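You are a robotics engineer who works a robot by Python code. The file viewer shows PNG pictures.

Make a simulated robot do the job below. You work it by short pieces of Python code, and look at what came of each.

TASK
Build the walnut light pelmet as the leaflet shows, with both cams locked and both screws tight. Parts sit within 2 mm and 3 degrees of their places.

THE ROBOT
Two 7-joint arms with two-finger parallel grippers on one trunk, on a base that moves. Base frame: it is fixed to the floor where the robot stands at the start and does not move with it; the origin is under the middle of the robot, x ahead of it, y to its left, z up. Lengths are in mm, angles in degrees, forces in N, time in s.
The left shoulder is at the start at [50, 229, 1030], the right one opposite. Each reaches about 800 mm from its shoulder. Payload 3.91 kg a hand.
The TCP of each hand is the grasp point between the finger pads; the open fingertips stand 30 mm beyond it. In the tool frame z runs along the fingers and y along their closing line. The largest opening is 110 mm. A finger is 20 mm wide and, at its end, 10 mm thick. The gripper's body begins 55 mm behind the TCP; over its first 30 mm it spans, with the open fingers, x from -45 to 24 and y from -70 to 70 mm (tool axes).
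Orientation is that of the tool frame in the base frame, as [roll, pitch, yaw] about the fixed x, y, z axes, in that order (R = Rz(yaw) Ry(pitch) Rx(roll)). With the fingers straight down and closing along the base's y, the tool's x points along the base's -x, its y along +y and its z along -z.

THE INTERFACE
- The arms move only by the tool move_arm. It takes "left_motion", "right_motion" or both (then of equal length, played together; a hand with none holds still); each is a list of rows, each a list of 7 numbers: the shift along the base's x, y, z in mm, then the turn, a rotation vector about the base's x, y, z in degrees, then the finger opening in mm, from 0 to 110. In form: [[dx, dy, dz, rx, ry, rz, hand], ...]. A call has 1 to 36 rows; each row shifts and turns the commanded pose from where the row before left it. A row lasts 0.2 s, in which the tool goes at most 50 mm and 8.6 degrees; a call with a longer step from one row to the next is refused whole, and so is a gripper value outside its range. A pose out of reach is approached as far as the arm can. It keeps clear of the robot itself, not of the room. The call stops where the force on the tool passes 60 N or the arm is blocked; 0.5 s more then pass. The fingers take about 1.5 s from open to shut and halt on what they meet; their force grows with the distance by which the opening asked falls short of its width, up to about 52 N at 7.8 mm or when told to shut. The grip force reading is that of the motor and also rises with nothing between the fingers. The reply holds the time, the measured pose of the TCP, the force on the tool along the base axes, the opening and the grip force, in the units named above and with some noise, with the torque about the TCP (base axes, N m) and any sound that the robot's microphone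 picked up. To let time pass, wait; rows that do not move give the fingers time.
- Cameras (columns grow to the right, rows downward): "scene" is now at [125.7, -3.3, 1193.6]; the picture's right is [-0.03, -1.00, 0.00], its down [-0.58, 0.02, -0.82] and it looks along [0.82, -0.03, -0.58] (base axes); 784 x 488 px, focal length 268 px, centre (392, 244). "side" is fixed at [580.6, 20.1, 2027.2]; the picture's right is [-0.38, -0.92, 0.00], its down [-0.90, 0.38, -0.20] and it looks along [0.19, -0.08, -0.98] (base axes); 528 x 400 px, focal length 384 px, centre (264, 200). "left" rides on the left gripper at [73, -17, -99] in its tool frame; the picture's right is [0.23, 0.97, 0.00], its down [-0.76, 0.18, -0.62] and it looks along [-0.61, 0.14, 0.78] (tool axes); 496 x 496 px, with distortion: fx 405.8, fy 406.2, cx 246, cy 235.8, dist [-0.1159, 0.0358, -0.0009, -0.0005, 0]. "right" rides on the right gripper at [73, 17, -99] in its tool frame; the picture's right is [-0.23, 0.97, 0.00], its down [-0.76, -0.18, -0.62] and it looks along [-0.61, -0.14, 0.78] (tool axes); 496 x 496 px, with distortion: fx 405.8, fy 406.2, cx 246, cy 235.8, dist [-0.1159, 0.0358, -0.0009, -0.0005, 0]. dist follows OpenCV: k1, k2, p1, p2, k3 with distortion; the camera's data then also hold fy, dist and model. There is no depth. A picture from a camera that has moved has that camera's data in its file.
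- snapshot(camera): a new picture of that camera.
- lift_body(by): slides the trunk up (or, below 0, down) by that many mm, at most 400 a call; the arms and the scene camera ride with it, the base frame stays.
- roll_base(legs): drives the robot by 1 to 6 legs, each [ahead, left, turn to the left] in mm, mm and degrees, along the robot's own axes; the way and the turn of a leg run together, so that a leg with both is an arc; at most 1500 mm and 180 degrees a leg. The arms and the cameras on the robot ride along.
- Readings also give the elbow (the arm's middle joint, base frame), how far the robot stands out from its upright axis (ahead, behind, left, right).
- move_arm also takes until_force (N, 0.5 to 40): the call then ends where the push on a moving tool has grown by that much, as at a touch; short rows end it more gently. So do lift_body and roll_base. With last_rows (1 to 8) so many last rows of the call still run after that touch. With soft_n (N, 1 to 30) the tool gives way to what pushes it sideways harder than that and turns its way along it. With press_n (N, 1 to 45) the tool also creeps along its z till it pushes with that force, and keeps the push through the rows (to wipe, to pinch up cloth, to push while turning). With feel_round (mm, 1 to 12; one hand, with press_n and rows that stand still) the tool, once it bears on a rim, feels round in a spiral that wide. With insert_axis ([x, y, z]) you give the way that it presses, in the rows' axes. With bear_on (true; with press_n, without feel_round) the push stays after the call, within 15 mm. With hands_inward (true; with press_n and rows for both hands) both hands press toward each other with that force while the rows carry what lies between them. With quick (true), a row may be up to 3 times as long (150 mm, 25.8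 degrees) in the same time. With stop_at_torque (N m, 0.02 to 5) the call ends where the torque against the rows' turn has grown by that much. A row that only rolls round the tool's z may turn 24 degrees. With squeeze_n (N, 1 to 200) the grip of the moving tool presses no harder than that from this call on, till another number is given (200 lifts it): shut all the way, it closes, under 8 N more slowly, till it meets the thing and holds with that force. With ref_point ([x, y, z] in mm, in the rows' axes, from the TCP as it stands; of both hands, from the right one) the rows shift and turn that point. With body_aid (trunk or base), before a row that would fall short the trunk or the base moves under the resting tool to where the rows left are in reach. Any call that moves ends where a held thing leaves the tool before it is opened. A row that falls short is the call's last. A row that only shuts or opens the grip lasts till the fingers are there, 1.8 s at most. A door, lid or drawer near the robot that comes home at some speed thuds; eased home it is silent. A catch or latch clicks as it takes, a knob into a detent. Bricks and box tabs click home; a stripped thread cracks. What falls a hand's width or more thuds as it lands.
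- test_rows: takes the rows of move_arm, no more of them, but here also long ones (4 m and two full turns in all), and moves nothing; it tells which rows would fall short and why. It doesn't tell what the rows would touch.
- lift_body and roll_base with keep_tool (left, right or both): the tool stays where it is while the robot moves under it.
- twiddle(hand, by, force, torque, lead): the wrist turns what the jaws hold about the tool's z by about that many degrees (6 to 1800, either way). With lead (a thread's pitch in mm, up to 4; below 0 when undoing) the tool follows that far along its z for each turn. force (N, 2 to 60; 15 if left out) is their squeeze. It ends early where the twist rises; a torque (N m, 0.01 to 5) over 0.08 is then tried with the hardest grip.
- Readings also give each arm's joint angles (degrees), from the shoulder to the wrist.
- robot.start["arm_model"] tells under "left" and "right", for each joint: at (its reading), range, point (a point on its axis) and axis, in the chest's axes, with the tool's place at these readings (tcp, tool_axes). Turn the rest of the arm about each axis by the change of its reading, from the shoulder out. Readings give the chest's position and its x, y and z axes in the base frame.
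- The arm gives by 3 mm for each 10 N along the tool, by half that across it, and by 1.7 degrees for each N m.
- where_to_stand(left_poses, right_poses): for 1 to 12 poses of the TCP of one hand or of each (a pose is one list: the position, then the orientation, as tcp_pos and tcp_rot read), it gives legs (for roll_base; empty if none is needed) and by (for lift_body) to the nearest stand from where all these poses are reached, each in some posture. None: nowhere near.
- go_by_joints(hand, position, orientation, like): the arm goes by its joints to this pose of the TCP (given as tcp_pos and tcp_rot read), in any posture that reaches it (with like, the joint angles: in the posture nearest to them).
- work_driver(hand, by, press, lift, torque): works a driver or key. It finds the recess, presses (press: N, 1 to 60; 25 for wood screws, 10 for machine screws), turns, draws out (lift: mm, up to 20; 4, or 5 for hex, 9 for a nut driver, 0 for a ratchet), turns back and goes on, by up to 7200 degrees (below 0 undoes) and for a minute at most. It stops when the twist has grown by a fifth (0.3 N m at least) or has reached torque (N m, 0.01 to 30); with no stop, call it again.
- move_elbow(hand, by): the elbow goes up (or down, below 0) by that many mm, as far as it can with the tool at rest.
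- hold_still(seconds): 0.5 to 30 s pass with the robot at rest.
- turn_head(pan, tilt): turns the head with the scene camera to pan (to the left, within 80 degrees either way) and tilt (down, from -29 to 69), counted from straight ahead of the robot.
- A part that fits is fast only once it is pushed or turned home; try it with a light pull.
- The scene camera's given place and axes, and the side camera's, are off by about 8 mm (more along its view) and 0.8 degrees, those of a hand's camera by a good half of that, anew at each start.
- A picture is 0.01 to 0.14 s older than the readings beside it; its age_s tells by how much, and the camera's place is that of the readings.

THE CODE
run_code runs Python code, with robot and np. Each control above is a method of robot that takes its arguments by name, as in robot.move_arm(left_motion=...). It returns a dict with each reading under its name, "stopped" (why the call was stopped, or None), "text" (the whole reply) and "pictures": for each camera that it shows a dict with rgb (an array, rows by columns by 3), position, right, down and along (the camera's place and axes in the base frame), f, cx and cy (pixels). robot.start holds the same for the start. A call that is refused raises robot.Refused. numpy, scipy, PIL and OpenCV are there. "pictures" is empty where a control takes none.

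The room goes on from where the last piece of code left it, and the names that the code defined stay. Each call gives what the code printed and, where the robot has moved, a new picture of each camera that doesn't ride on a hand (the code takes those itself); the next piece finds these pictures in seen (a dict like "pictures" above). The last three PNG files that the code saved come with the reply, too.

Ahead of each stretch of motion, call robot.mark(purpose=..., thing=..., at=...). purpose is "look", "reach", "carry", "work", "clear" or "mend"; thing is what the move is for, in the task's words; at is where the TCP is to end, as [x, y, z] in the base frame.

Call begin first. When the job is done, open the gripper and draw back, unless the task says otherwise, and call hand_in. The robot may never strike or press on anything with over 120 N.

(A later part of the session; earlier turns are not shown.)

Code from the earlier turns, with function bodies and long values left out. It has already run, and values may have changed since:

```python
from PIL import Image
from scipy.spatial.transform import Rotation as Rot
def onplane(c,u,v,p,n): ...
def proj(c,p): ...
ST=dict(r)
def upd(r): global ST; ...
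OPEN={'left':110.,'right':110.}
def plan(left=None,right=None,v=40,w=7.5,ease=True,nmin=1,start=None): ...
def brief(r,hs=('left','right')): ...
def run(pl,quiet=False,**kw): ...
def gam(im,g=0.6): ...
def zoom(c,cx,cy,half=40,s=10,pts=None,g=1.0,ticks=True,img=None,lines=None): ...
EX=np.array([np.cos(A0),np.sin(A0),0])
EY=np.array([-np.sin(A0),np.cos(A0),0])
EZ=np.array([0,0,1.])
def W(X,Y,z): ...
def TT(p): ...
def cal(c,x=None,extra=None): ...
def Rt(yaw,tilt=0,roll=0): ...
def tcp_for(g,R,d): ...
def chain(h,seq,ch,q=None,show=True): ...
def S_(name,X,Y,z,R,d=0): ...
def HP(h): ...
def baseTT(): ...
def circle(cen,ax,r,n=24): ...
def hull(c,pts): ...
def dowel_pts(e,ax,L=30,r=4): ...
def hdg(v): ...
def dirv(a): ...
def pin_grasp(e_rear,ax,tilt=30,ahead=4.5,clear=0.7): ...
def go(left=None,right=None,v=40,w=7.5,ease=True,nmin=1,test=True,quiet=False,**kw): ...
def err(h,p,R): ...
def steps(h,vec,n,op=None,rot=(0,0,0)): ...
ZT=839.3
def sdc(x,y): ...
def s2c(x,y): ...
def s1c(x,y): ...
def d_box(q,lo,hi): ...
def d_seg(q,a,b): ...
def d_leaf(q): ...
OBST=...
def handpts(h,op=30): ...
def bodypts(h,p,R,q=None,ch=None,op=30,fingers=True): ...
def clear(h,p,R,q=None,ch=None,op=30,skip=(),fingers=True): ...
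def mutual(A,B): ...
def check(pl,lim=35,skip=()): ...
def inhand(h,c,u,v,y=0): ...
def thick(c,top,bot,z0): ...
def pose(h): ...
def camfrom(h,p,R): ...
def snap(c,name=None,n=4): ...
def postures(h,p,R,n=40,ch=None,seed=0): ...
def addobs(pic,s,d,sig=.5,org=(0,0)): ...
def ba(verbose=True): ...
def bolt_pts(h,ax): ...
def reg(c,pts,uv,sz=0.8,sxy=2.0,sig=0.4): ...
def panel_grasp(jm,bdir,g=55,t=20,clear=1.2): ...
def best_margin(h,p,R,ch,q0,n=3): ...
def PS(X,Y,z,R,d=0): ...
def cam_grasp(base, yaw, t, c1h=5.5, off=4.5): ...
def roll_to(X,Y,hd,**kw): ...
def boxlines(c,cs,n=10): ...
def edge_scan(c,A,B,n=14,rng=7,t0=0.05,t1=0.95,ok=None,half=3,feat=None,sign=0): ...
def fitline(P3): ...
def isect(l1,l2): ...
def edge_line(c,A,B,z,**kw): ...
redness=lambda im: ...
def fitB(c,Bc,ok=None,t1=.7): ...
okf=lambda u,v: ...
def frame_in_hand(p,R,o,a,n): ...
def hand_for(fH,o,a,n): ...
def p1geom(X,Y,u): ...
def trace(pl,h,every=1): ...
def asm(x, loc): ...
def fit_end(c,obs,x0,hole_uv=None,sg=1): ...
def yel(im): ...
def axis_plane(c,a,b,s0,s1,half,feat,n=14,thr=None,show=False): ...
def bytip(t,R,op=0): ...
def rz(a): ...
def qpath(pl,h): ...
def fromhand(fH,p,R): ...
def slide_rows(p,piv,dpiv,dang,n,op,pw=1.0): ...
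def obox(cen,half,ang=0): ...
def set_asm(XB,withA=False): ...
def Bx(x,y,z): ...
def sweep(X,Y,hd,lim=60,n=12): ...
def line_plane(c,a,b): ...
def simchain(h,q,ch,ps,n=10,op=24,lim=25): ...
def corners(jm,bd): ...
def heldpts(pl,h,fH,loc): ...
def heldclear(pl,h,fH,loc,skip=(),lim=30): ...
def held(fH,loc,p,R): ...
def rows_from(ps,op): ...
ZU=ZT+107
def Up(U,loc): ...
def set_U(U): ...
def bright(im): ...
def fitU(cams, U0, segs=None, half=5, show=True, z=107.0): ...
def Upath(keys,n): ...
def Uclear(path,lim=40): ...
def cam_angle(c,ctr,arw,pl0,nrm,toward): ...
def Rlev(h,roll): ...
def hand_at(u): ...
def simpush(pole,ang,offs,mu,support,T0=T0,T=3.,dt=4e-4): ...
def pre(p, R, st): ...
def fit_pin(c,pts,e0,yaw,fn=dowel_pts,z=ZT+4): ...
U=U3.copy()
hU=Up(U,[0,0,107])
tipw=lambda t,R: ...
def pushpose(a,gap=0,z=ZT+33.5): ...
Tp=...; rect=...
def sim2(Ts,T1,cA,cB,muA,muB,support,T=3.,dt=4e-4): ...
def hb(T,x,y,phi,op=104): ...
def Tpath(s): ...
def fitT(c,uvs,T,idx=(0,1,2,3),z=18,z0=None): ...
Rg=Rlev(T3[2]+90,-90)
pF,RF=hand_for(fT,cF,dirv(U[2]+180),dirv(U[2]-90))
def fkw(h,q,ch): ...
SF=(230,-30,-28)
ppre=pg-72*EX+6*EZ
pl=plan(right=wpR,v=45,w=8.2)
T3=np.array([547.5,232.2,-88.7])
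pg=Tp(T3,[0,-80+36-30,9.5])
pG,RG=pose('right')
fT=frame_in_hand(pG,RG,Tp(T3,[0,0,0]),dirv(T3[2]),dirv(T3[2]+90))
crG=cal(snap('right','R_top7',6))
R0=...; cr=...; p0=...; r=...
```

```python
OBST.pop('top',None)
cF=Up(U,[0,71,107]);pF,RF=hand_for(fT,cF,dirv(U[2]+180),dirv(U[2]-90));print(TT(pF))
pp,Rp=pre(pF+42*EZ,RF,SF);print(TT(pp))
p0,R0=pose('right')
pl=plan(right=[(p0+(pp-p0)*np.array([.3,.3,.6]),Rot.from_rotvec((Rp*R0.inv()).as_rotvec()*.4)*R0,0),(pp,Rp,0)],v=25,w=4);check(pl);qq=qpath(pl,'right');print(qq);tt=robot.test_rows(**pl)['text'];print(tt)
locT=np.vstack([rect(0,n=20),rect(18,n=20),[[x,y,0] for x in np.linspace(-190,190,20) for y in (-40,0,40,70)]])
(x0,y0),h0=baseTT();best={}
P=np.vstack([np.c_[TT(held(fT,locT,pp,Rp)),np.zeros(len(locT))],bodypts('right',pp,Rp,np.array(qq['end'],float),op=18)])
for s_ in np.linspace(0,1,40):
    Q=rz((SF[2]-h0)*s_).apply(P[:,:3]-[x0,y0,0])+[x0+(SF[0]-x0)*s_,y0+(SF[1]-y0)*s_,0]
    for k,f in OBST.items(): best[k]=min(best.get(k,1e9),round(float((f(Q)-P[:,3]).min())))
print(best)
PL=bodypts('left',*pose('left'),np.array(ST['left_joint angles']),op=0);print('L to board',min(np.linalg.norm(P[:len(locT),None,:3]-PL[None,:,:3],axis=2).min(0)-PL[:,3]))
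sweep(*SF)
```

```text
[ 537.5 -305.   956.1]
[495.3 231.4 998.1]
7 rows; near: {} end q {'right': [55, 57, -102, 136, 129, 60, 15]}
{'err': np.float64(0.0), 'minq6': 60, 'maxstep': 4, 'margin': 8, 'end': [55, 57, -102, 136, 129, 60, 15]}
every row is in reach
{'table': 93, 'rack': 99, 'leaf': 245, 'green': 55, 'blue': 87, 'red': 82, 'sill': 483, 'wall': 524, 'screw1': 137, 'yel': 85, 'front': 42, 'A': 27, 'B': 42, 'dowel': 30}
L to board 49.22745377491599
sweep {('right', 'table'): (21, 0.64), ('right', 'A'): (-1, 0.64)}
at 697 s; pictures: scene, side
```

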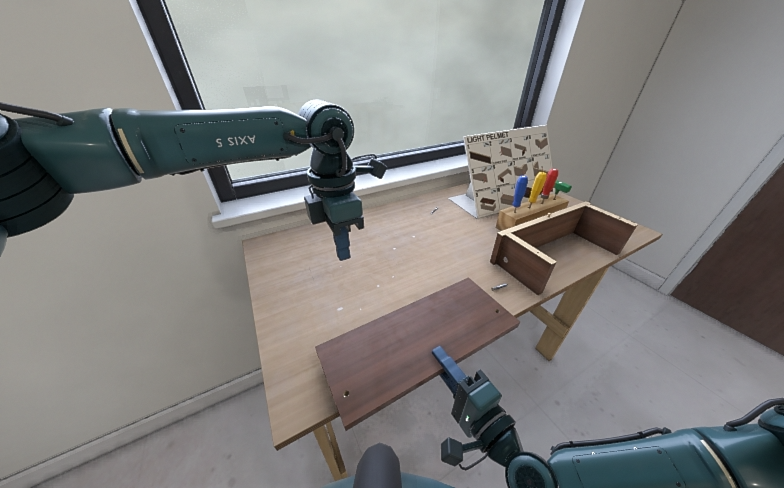

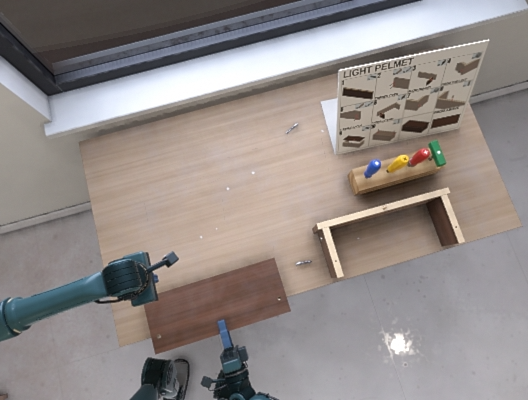

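```python
SF=(220,-35,-28);pp,Rp=pre(pF+42*EZ,RF,SF)
pl=plan(right=[(p0+(pp-p0)*np.array([.3,.3,.6]),Rot.from_rotvec((Rp*R0.inv()).as_rotvec()*.4)*R0,0),(pp,Rp,0)],v=25,w=4);print(qpath(pl,'right'))
r=run(pl);err('right',pp,Rp)
m=sweep(*SF)
if not r['stopped'] and m>18 and r['right_ft_force'][2]<-5.5:
    r=roll_to(*SF);err('right',pF+42*EZ,RF)
    cr=cal(snap('right','R_top9',6));sd=cal(snap('side','T_top9',10));cs=cal(snap('scene','S_top9',10));cl=cal(snap('left','L_top9',6))
    Image.fromarray(np.hstack([cl['rgb'],cr['rgb']])).resize((1488,744),Image.BICUBIC).save('a.png')
```

```text
{'err': np.float64(0.0), 'minq6': 60, 'maxstep': 5, 'margin': 9, 'end': [56, 54, -102, 135, 130, 60, 14]}
t=699.7 stopped=None
 right: p=[530.4, 177.6, 998.5] r=[89.7, 0.1, 85.1] F=[0.1, 0.5, -7.5] T=[0.03, 0.55, 0.0] open=17.8 grip=52.3 q=[55.8, 54.6, -100.3, 135.3, 131.5, 60.1, 12.7]
 >> right joints allow a turn about the tool's z of: [220.0, -210.0] | stops so far: 1
right err T [1.55, -0.31, 0.65] rot [0.09, -0.27, -0.27]
sweep {('right', 'A'): (36, 0.64)}
t=704.1 stopped=None
 left: p=[677.7, -275.9, 1084.4] r=[179.7, 0.0, -97.5] F=[0.7, 0.0, 0.3] T=[0.02, 0.02, -0.03] open=0.0 grip=40.4 q=[109.3, 20.7, -101.0, 82.5, -71.4, 88.6, -4.2]
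 right: p=[512.9, -362.5, 999.5] r=[89.6, 0.1, 84.0] F=[-0.6, -0.1, -6.7] T=[0.05, 0.53, -0.02] open=17.8 grip=51.5 q=[55.8, 54.6, -100.3, 135.3, 131.4, 60.1, 12.7]
 >> stops so far: 1
base (array([231.8, -32.4]), -27.0)
right err T [14.28, 2.6, 1.14] rot [0.03, -0.3, 0.59]
at 704 s; pictures: scene, side, a.png
```

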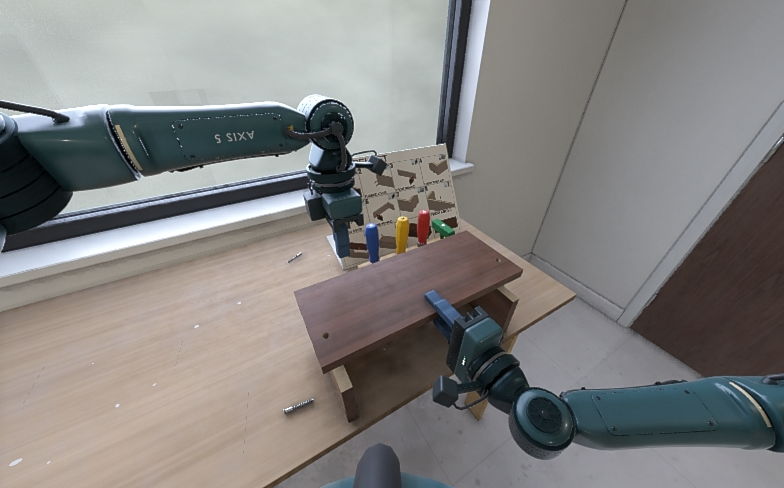

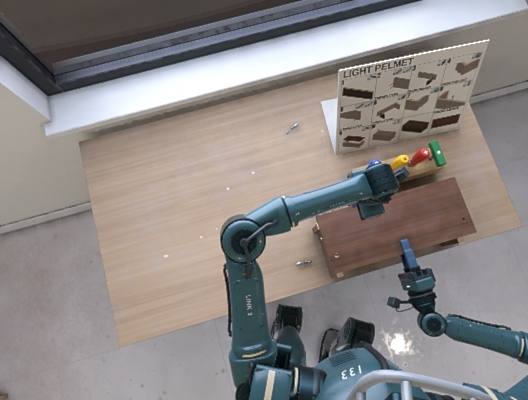

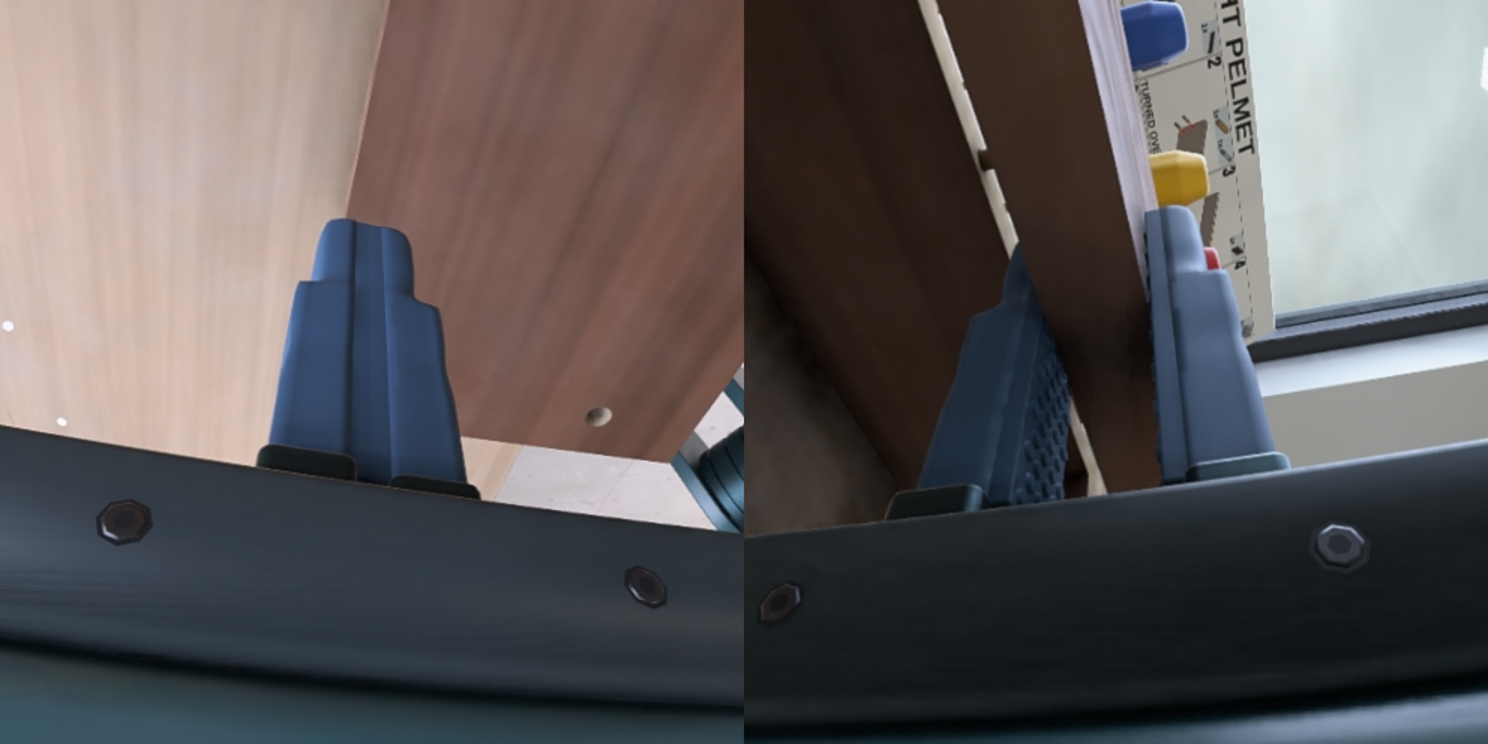

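```python
p0,R0=pose('right')
def Uedges(U):
    L=[]
    for sx in (1,-1):
        for x in (169.85,187.85):
            L.append(Up(U,[[sx*x,y,107] for y in np.linspace(9,150.5,8)]));L.append(Up(U,[[sx*x,150.5,z] for z in np.linspace(0,107,5)]))
        L.append(Up(U,[[sx*169.85,150.5,107],[sx*187.85,150.5,107]]))
        for y in (-9,9): L.append(Up(U,[[sx*199.8,y,z] for z in np.linspace(0,107,5)]))
    return L
top_l=held(fT,rect(18),p0,R0);hol=held(fT,[[178.85,-35,18],[-178.85,-35,18]],p0,R0)
Image.fromarray(zoom(cs,408,325,(125,105),5,g=.7,lines=[proj(cs,top_l)]+[proj(cs,l) for l in Uedges(U)],pts=proj(cs,hol))).save('a.png')
Image.fromarray(zoom(sd,393,232,(90,60),7,g=.8,lines=[proj(sd,top_l)]+[proj(sd,l) for l in Uedges(U)],pts=proj(sd,hol))).save('b.png')
uv=proj(cr,hU+6*EZ);print(uv)
Image.fromarray(zoom(cr,uv[0],uv[1],40,11,g=.7,lines=[hull(cr,dowel_pts(hU+12*EZ,-EZ,12)),proj(cr,Up(U,[[x,9,107] for x in range(-60,61,10)])),proj(cr,Up(U,[[x,-9,107] for x in range(-60,61,10)]))])).save('c.png')
```

```text
zoom origin 283 220 scale 5
zoom origin 303 172 scale 7
[165.2 101.7]
zoom origin 125 62 scale 11
at 704 s; pictures: a.png, b.png, c.png
```

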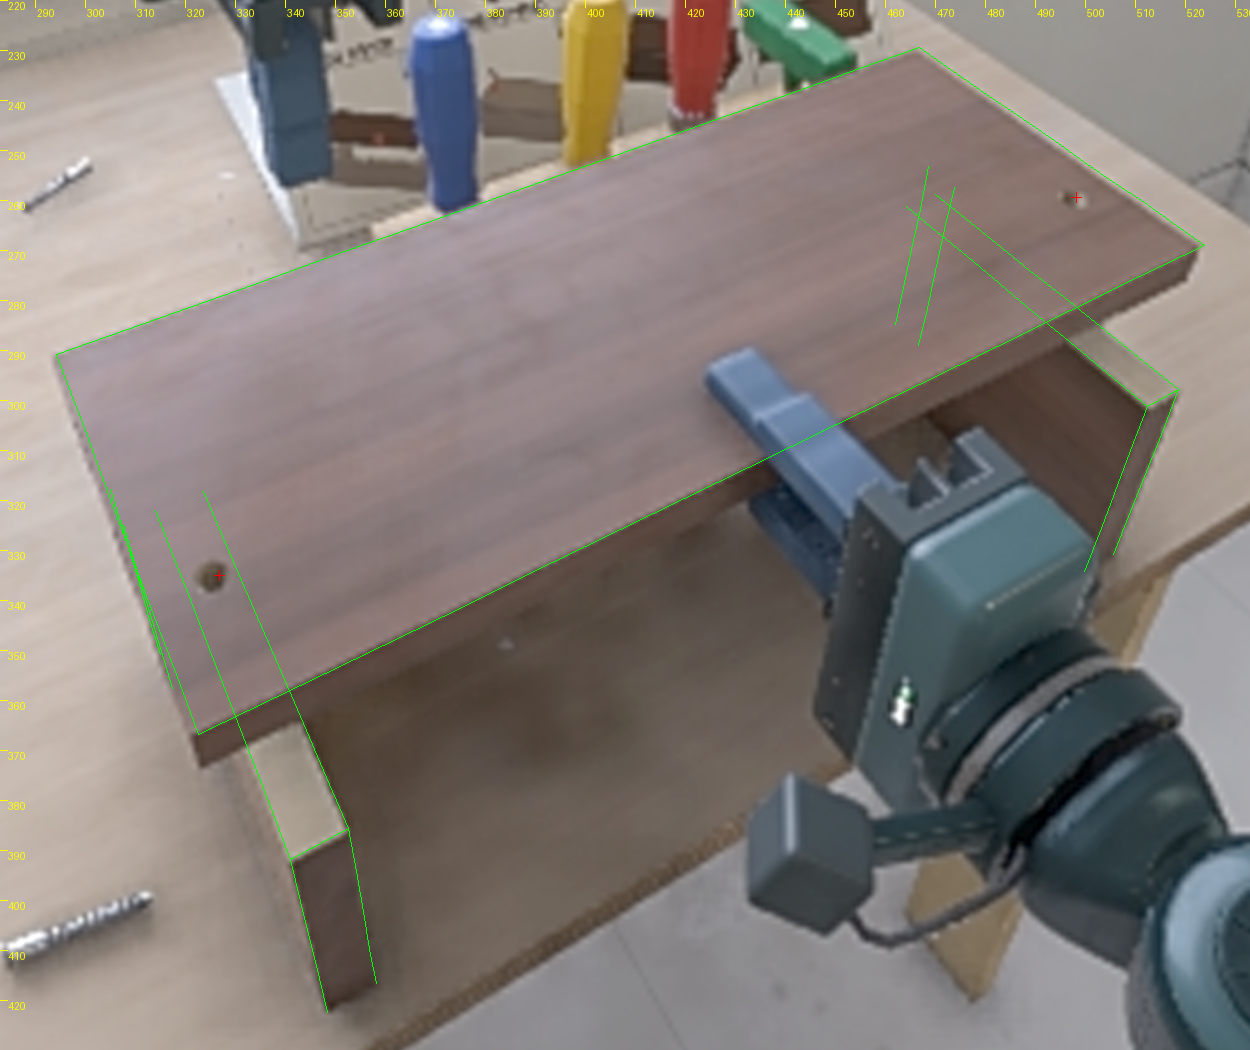

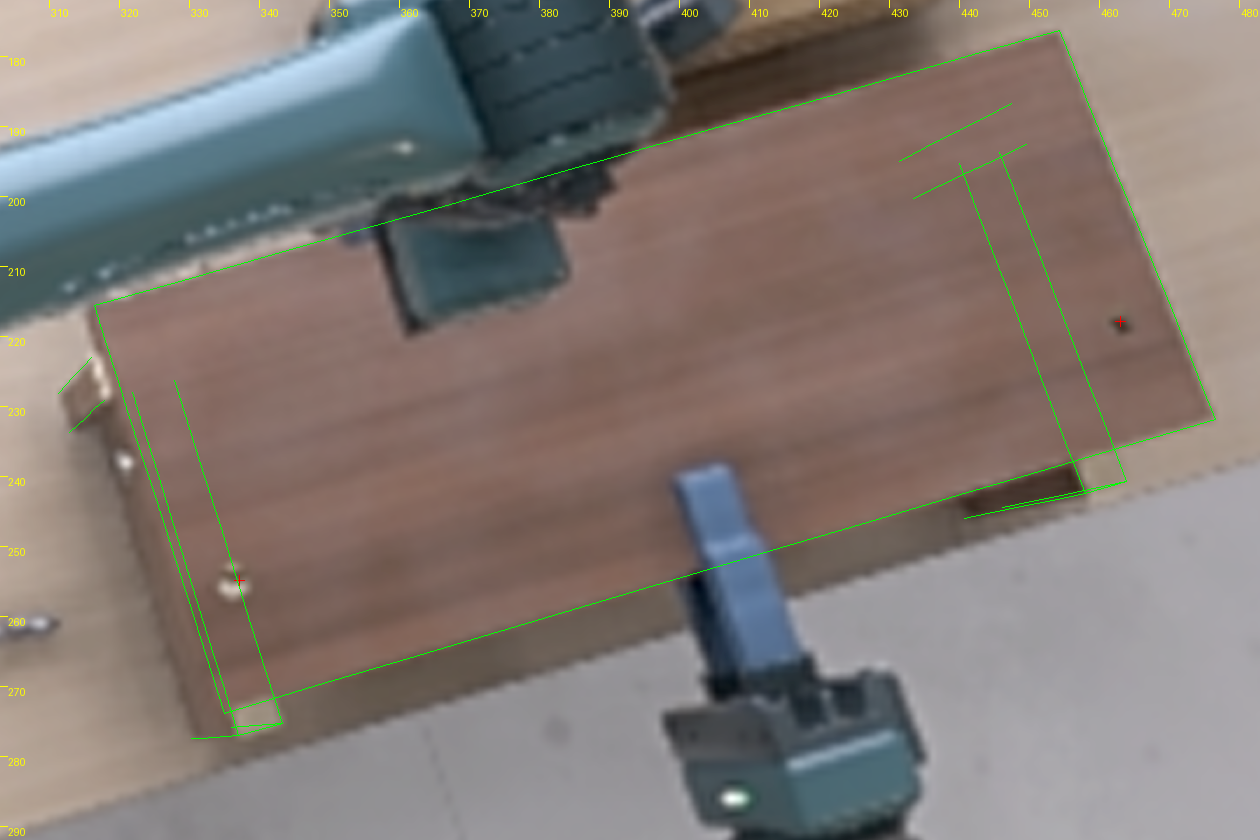

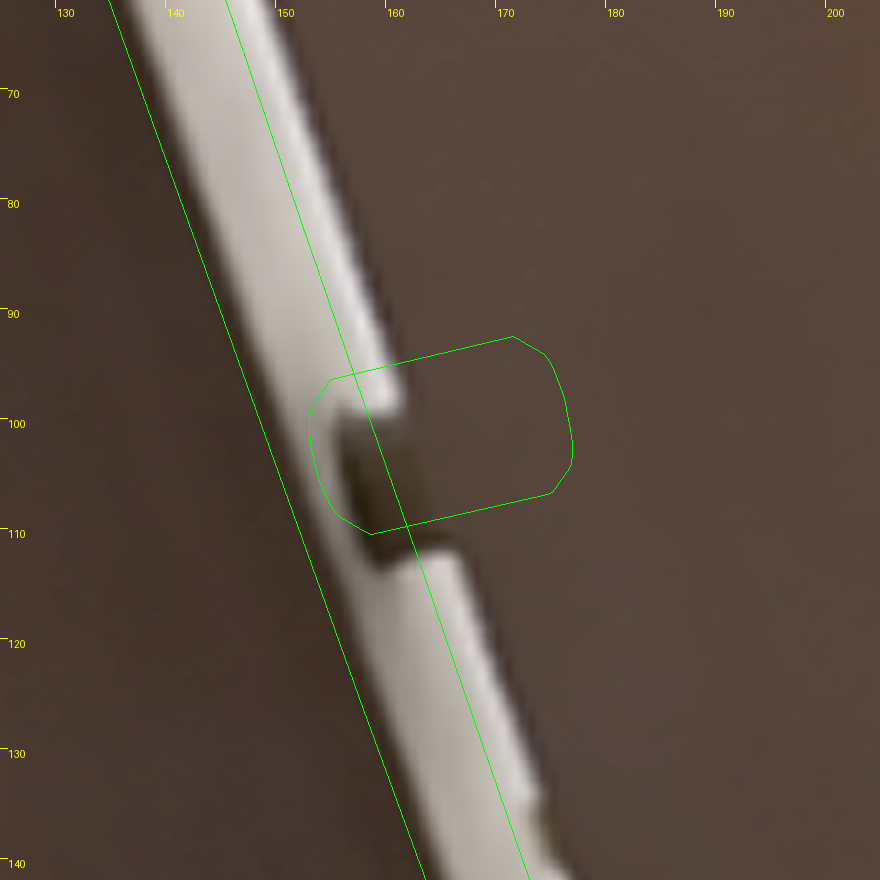

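```python
pH=pF+16.5*EZ
pLh=hU+(16.5+18+30+10)*EZ;RL=Rt(90,0)
pl=plan(left=[(pLh+15*EZ+20*EY,RL,0),(pLh,RL,0)],right=[(pH+8*EZ,RF,0),(pH,RF,0)],v=25,w=4,nmin=6);check(pl);print(qpath(pl,'left'),qpath(pl,'right'));tt=robot.test_rows(**pl)['text'];print(tt)
if 'short' not in tt:
    r=run(pl);err('right',pH,RF);err('left',pLh,RL)
    cr=cal(snap('right','R_top10',6));sd=cal(snap('side','T_top10',12));cs=cal(snap('scene','S_top10',12));cl=cal(snap('left','L_top10',6))
    p0,R0=pose('right');top_l=held(fT,rect(18),p0,R0);hol=held(fT,[[178.85,-35,18],[-178.85,-35,18]],p0,R0)
    Image.fromarray(zoom(cs,408,335,(125,105),5,g=.7,lines=[proj(cs,top_l)]+[proj(cs,l) for l in Uedges(U)],pts=proj(cs,hol))).save('a.png')
    Image.fromarray(zoom(sd,393,232,(90,60),7,g=.8,lines=[proj(sd,top_l)]+[proj(sd,l) for l in Uedges(U)],pts=proj(sd,hol))).save('b.png')
    Image.fromarray(np.hstack([cl['rgb'],cr['rgb']])).resize((1488,744),Image.BICUBIC).save('c.png')
```

```text
7 rows; near: {('left', 'dowel'): (33, 7)} end q {'left': [101, 0, -103, 61, -74, 84, -4], 'right': [52, 56, -102, 134, 125, 61, 16]}
{'err': np.float64(0.0), 'minq6': 84, 'maxstep': 5, 'margin': 23, 'end': [101, 0, -103, 61, -74, 84, -4]} {'err': np.float64(0.0), 'minq6': 60, 'maxstep': 1, 'margin': 8, 'end': [52, 56, -102, 134, 125, 61, 16]}
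every row is in reach
t=706.7 stopped=None
 left: p=[644.6, -379.3, 1020.2] r=[179.9, -0.1, -96.5] F=[0.0, 0.1, 0.2] T=[0.0, 0.0, 0.0] open=0.0 grip=39.5 q=[100.6, 0.2, -102.5, 60.7, -74.6, 84.4, -4.5]
 right: p=[498.4, -362.8, 972.1] r=[90.1, 0.0, 83.5] F=[0.5, 0.1, -7.2] T=[0.05, 0.52, -0.02] open=17.8 grip=52.3 q=[51.3, 55.6, -102.0, 133.6, 124.5, 60.6, 16.0]
 >> left joints allow a turn about the tool's z of: [160.0, -180.0] | right joints allow a turn about the tool's z of: [230.0, -210.0] | stops so far: 1
right err T [-1.08, 1.05, -0.44] rot [0.22, 0.05, 0.13]
left err T [0.97, 0.21, -0.25] rot [-0.08, 0.06, -0.02]
zoom origin 283 230 scale 5
zoom origin 303 172 scale 7
at 707 s; pictures: scene, side, a.png, b.png, c.png
```

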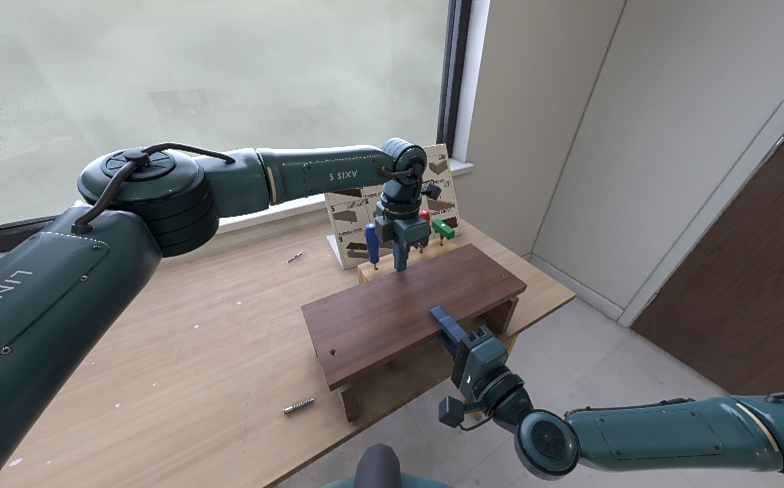

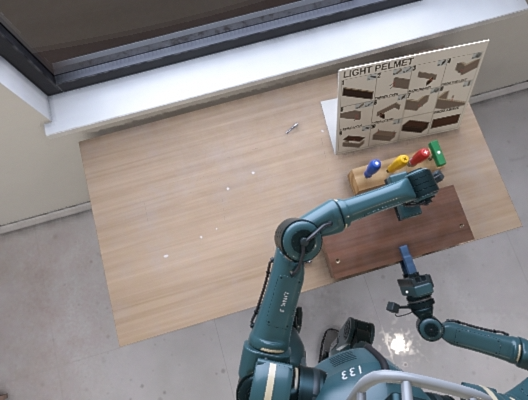

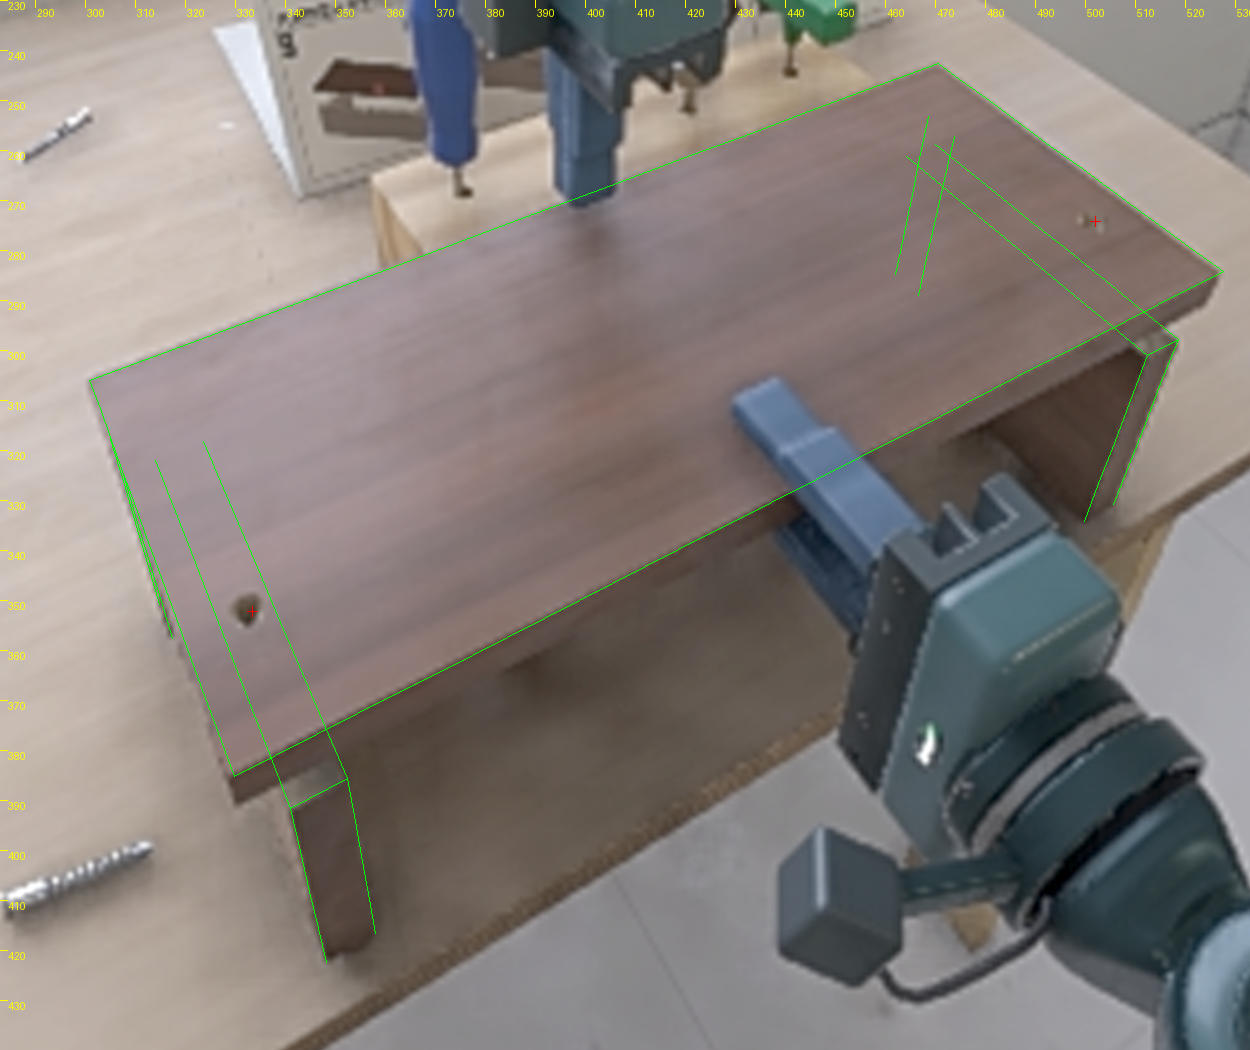

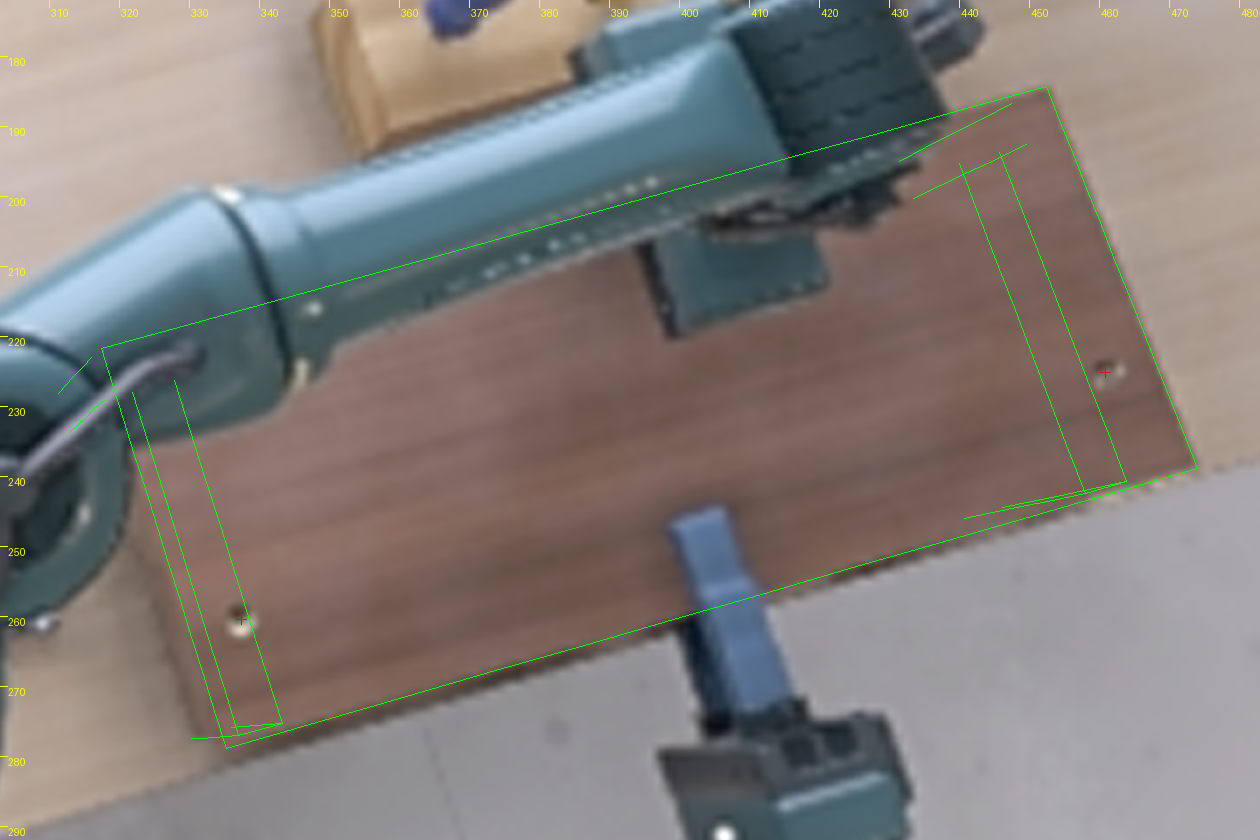

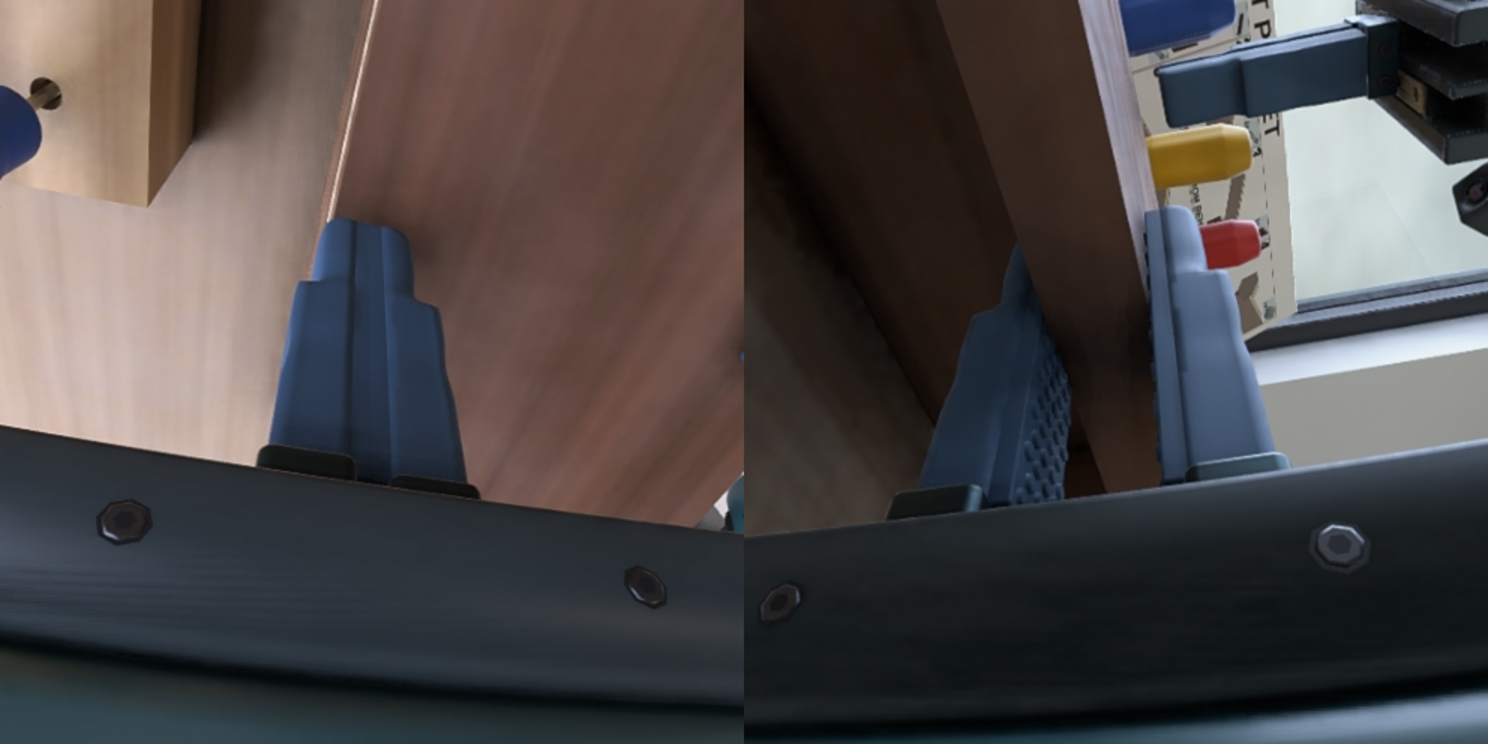

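```python
zb=float(held(fT,[0,71,0],p0,R0)[2]);print('underside',zb-ZU)
Image.fromarray(zoom(cl,232,80,(40,80),7,g=.8,lines=[proj(cl,held(fT,[[x,80,z] for x in np.linspace(-60,20,9)],p0,R0)) for z in (0,18)]+[proj(cl,Up(U,[[x,-9,107] for x in np.linspace(-20,60,9)]))])).save('a.png')
from scipy.ndimage import gaussian_filter1d
for v in (10,40,70,100,130):
    row=cl['rgb'][v-1:v+2].astype(float).mean(0).sum(1);u0=int(250-v*0.225);seg=row[u0-12:u0+13];print(v,u0-12,np.round(seg).astype(int).tolist())
def offs(c,segs,rng=3,half=2,n=10,feat=None):
    out=[]
    for nm,A,B,dv in segs:
        uv=edge_scan(c,A,B,n=n,rng=rng,half=half,feat=feat);A=np.array(A);B=np.array(B);t=(B-A)/np.linalg.norm(B-A);nn=np.cross(t,dv)
        d=[(onplane(c,u,v,A,nn)-A)@dv for u,v in uv];out.append(np.median(d));print('  ',nm,round(float(np.median(d)),2),'+-',round(float(np.std(d)),2))
    return out
def topsegs(p0,R0,fr=(-190,190),le=(-70,70)):
    H=lambda l:held(fT,l,p0,R0)
    return [('left end z18',H([-199.5,le[0],18]),H([-199.5,le[1],18]),EY),('left end z0',H([-199.5,le[0],0]),H([-199.5,le[1],0]),EY),('right end',H([199.5,-70,18]),H([199.5,70,18]),EY),('front',H([fr[0],80,18]),H([fr[1],80,18]),EX),('backL',H([-190,-80,18]),H([-40,-80,18]),EX),('backR',H([50,-80,18]),H([150,-80,18]),EX)]
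def Usegs(U):
    o=[]
    for nm,x in (('A out',187.85),('A in',169.85),('B in',-169.85),('B out',-187.85)): o.append((nm,Up(U,[x,150.5,20]),Up(U,[x,150.5,95]),EY))
    return o
print('scene');offs(cs,topsegs(p0,R0,(40,190)));offs(cs,Usegs(U),rng=2.5)
print('side');offs(sd,topsegs(p0,R0,(165,195),(-70,20)),rng=2)
```

```text
underside 15.870706762162968
zoom origin 192 0 scale 7
10 235 [259, 253, 250, 252, 260, 280, 294, 291, 297, 316, 301, 286, 394, 592, 495, 348, 305, 272, 255, 255, 257, 258, 260, 260, 260]
40 229 [266, 265, 272, 276, 280, 297, 302, 291, 311, 315, 291, 352, 508, 520, 393, 325, 289, 248, 244, 247, 248, 250, 252, 252, 252]
70 222 [288, 284, 286, 286, 286, 298, 329, 327, 335, 345, 321, 311, 482, 596, 455, 335, 298, 251, 243, 245, 245, 247, 249, 251, 253]
100 215 [323, 323, 315, 313, 311, 310, 316, 341, 352, 356, 348, 320, 353, 626, 572, 393, 339, 280, 235, 230, 227, 232, 232, 235, 236]
130 208 [351, 349, 344, 335, 338, 339, 334, 340, 372, 377, 372, 368, 358, 516, 661, 495, 381, 306, 222, 211, 212, 212, 213, 213, 214]
scene
   left end z18 2.36 +- 0.61
   left end z0 1.92 +- 0.72
   right end 0.81 +- 0.18
   front 0.81 +- 0.32
   backL 0.94 +- 0.19
   backR 0.28 +- 0.11
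   A out 0.69 +- 0.33
   A in -1.36 +- 1.57
   B in -0.16 +- 0.25
   B out -0.09 +- 0.11
side
   left end z18 1.88 +- 1.58
   left end z0 1.26 +- 2.05
   right end -1.1 +- 0.17
   front 0.15 +- 0.05
   backL 0.75 +- 2.16
   backR -3.86 +- 0.19
at 707 s; pictures: a.png
```

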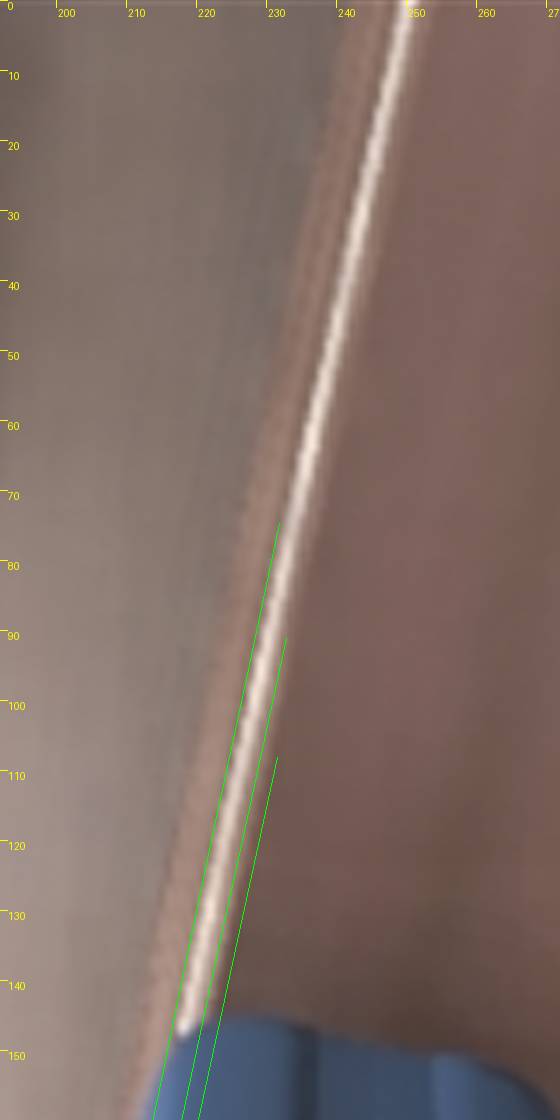

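```python
print('pred hole-dowel',TT(held(fT,[0,71,0],p0,R0)-hU))
BIAS=W(0.7,1.0,0)   # measured minus predicted
def hole_off():
    p_,R_=pose('right');return np.round(TT(held(fT,[0,71,0],p_,R_)+BIAS-hU),1)
o=hole_off();print(o)
r=upd(robot.move_arm(right_motion=steps('right',W(-o[0],-o[1],-1.5),2,0),left_motion=steps('left',W(-0.5,0,-2),2,0)));print(hole_off(),r['right_ft_force'],r['right_wrist_torque'])
cs=cal(snap('scene',None,12));cl=cal(snap('left',None,6));p0,R0=pose('right')
print('scene');offs(cs,topsegs(p0,R0,(40,190)));offs(cs,Usegs(U),rng=2.5)
for v in (10,70,130):
    row=cl['rgb'][v-1:v+2].astype(float).mean(0).sum(1);u0=int(250-v*0.225);seg=row[u0-12:u0+13];print(v,u0-12,np.round(seg).astype(int).tolist())
```

```text
pred hole-dowel [-1.1  1.4 15.9]
[-0.4  2.4 15.9]
[ 0.8  0.3 13.7] [-0.3, -0.1, -7.5] [0.08, 0.58, 0.02]
scene
   left end z18 2.02 +- 0.98
   left end z0 1.76 +- 1.09
   right end 0.68 +- 0.15
   front 0.41 +- 0.37
   backL 0.69 +- 0.18
   backR 0.09 +- 0.22
   A out 0.57 +- 0.34
   A in 0.48 +- 1.48
   B in -0.15 +- 0.16
   B out -0.19 +- 0.11
10 235 [260, 260, 254, 254, 268, 282, 285, 305, 318, 326, 294, 253, 245, 248, 248, 250, 253, 254, 254, 253, 253, 254, 254, 255, 257]
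70 222 [284, 290, 295, 295, 300, 315, 321, 344, 337, 325, 291, 251, 240, 238, 240, 243, 244, 245, 247, 250, 252, 252, 253, 255, 254]
130 208 [345, 342, 334, 331, 327, 322, 350, 369, 377, 372, 381, 351, 260, 223, 223, 223, 220, 221, 221, 220, 220, 220, 220, 220, 221]
at 707 s; pictures: scene, side
```

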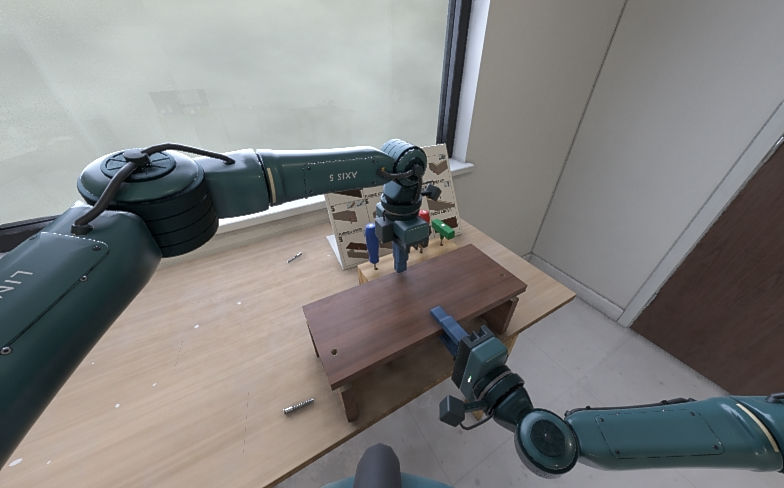

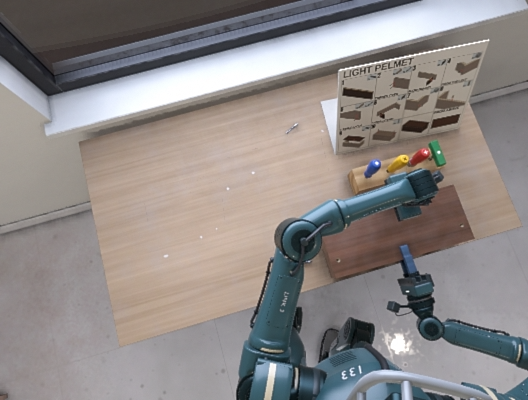

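```python
robot.mark(purpose='work',thing='top board',at=[float(x) for x in pF])
r=upd(robot.move_arm(right_motion=steps('right',W(-0.5,-0.2,-1.2),1,0)+steps('right',W(0,0,-7),7,0),left_motion=steps('left',W(0,0,-1.2),1,0)+steps('left',W(0,0,-7),7,0),until_force=3));brief(r);print(hole_off())
cl=cal(snap('left',None,6))
for v in (10,70,130):
    row=cl['rgb'][v-1:v+2].astype(float).mean(0).sum(1);u0=int(250-v*0.225);seg=row[u0-12:u0+13];print(v,u0-12,np.round(seg).astype(int).tolist())
```

```text
t=709.7 stopped=stopped in row 8 (right hand): the force on the tool changed by as much as was asked; the commanded pose now lies on the row's line, as far along as the tool got
 left: p=[643.9, -379.6, 1010.7] r=[179.9, -0.1, -96.5] F=[-0.2, -0.1, -0.6] T=[-0.02, 0.03, 0.0] open=0.0 grip=39.7 q=[99.9, 0.2, -102.9, 61.0, -75.1, 83.6, -4.1]
 right: p=[498.7, -365.2, 962.5] r=[89.2, -0.1, 83.5] F=[-0.7, -0.9, -3.9] T=[0.01, 0.23, 0.02] open=17.8 grip=52.3 q=[50.0, 55.2, -102.1, 131.6, 121.6, 60.5, 18.0]
 >> left joints allow a turn about the tool's z of: [160.0, -180.0] | right joints allow a turn about the tool's z of: [230.0, -210.0] | stops so far: 1 | stopped in row 8 (right hand): the force on the tool changed by as much as was asked; the commanded pose now lies on the row's line, as far along as the tool got
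[0.4 0.7 7.7]
10 235 [273, 270, 262, 283, 291, 295, 307, 297, 287, 315, 321, 297, 263, 255, 254, 256, 256, 257, 256, 256, 255, 252, 252, 252, 252]
70 222 [290, 290, 290, 286, 301, 313, 337, 322, 308, 312, 315, 285, 255, 243, 246, 247, 246, 246, 246, 248, 248, 250, 251, 251, 252]
130 208 [354, 351, 357, 351, 334, 355, 380, 390, 388, 364, 348, 381, 334, 246, 216, 215, 211, 212, 214, 213, 215, 216, 215, 214, 215]
at 710 s; pictures: scene, side
```

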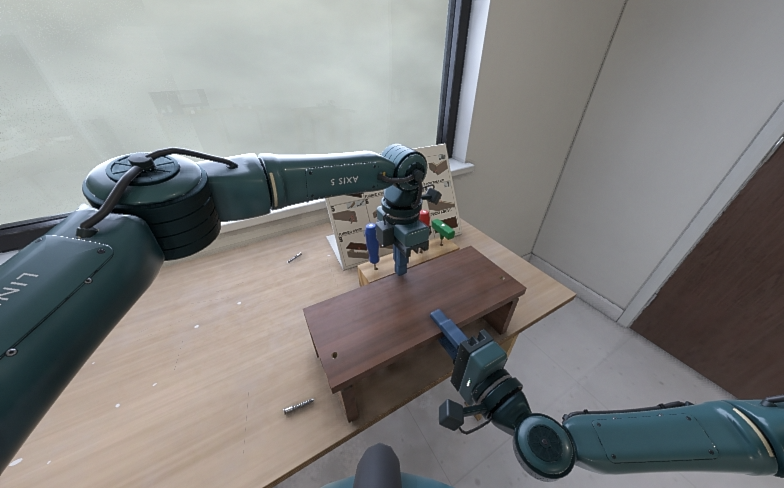

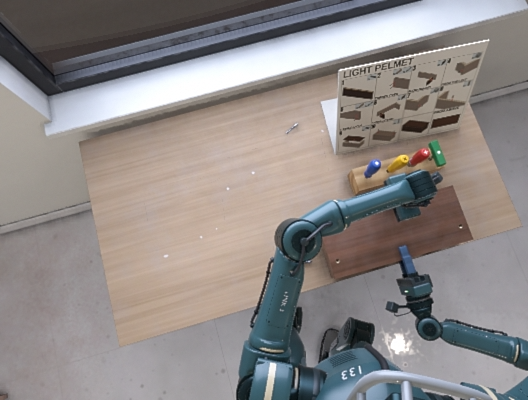

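```python
rowsL=steps('left',W(0,0,-8),2,0)+steps('left',W(0,0,-15),6,0)
rowsR=steps('right',[0,0,0],2,0)+steps('right',W(0,0,-0.5),2,0)+steps('right',W(0,0,-5),4,0)
r=upd(robot.move_arm(left_motion=rowsL,right_motion=rowsR));brief(r);print(hole_off())
pl_,Rl_=pose('left');print('L tip over ZU+18',pl_[2]-30-ZU-18)
```

```text
t=711.6 stopped=None
 left: p=[643.8, -379.4, 997.1] r=[-179.9, -0.2, -96.6] F=[1.2, -0.1, 16.5] T=[0.15, -0.02, -0.01] open=0.0 grip=40.1 q=[98.4, 0.1, -103.6, 61.1, -76.1, 82.2, -3.9]
 right: p=[498.3, -364.1, 957.6] r=[89.8, 0.1, 83.4] F=[2.3, -1.4, -5.8] T=[-0.02, 0.37, -0.02] open=17.8 grip=51.8 q=[49.8, 55.0, -102.2, 131.1, 121.9, 60.2, 17.9]
 >> left joints allow a turn about the tool's z of: [160.0, -180.0] | right joints allow a turn about the tool's z of: [230.0, -210.0] | stops so far: 1
[-0.1  1.   1.7]
L tip over ZU+18 2.68873260741816
at 712 s; pictures: scene, side
```

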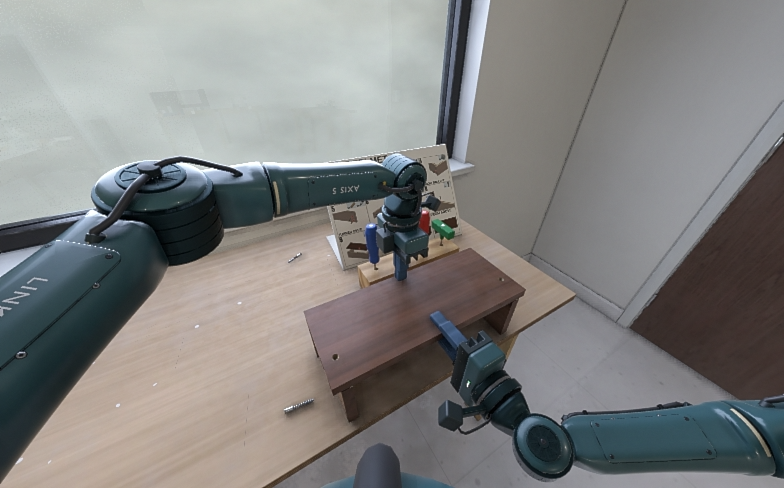

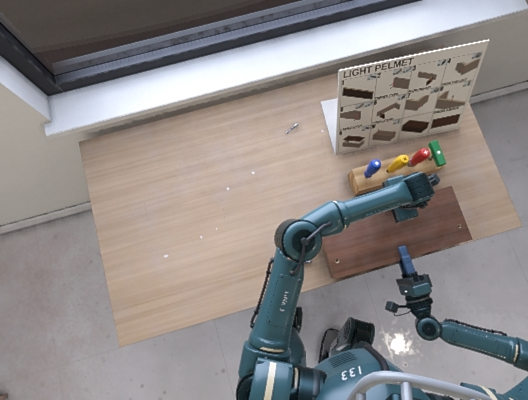

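```python
r=upd(robot.move_arm(left_motion=steps('left',W(0,0,-9.5),4,0)+steps('left',[0,0,0],2,0),right_motion=steps('right',W(0,0,-2.2),4,0)+steps('right',[0,0,0],2,0)));brief(r);print(hole_off())
pl_,Rl_=pose('left');print('L tip over ZU+18',pl_[2]-30-ZU-18)
cr=cal(snap('right','R_top11',6));sd=cal(snap('side','T_top11',12));cs=cal(snap('scene','S_top11',12));cl=cal(snap('left','L_top11',6))
TF=np.array([*TT(cF)[:2],U[2]+180]);top_l=Tp(TF,rect(18),ZU);hol=Tp(TF,[[178.85,-34,18],[-178.85,-34,18]],ZU)
Image.fromarray(zoom(cs,408,335,(125,105),5,g=.7)).save('a.png')
Image.fromarray(zoom(cs,408,335,(125,105),5,g=.7,lines=[proj(cs,top_l)]+[proj(cs,l) for l in Uedges(U)],pts=proj(cs,hol))).save('b.png')
Image.fromarray(gam(np.hstack([cl['rgb'],cr['rgb']]),.7)).resize((1488,744),Image.BICUBIC).save('c.png')
```

```text
t=712.9 stopped=None
 left: p=[644.0, -380.4, 995.8] r=[-179.8, -0.2, -96.6] F=[1.5, 1.4, 31.0] T=[0.31, -0.02, -0.05] open=0.0 grip=40.9 q=[98.1, 0.0, -103.7, 60.9, -76.3, 82.0, -4.0]
 right: p=[499.4, -363.9, 955.9] r=[89.9, 0.1, 83.4] F=[3.1, -2.6, -5.8] T=[0.03, 0.47, -0.01] open=17.8 grip=51.9 q=[49.6, 54.9, -102.2, 130.7, 121.8, 60.1, 18.2]
 >> left joints allow a turn about the tool's z of: [160.0, -180.0] | right joints allow a turn about the tool's z of: [230.0, -210.0] | stops so far: 1
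[0.5 0.7 0. ]
L tip over ZU+18 1.0181225058829568
zoom origin 283 230 scale 5
zoom origin 283 230 scale 5
at 713 s; pictures: scene, side, a.png, b.png, c.png
```

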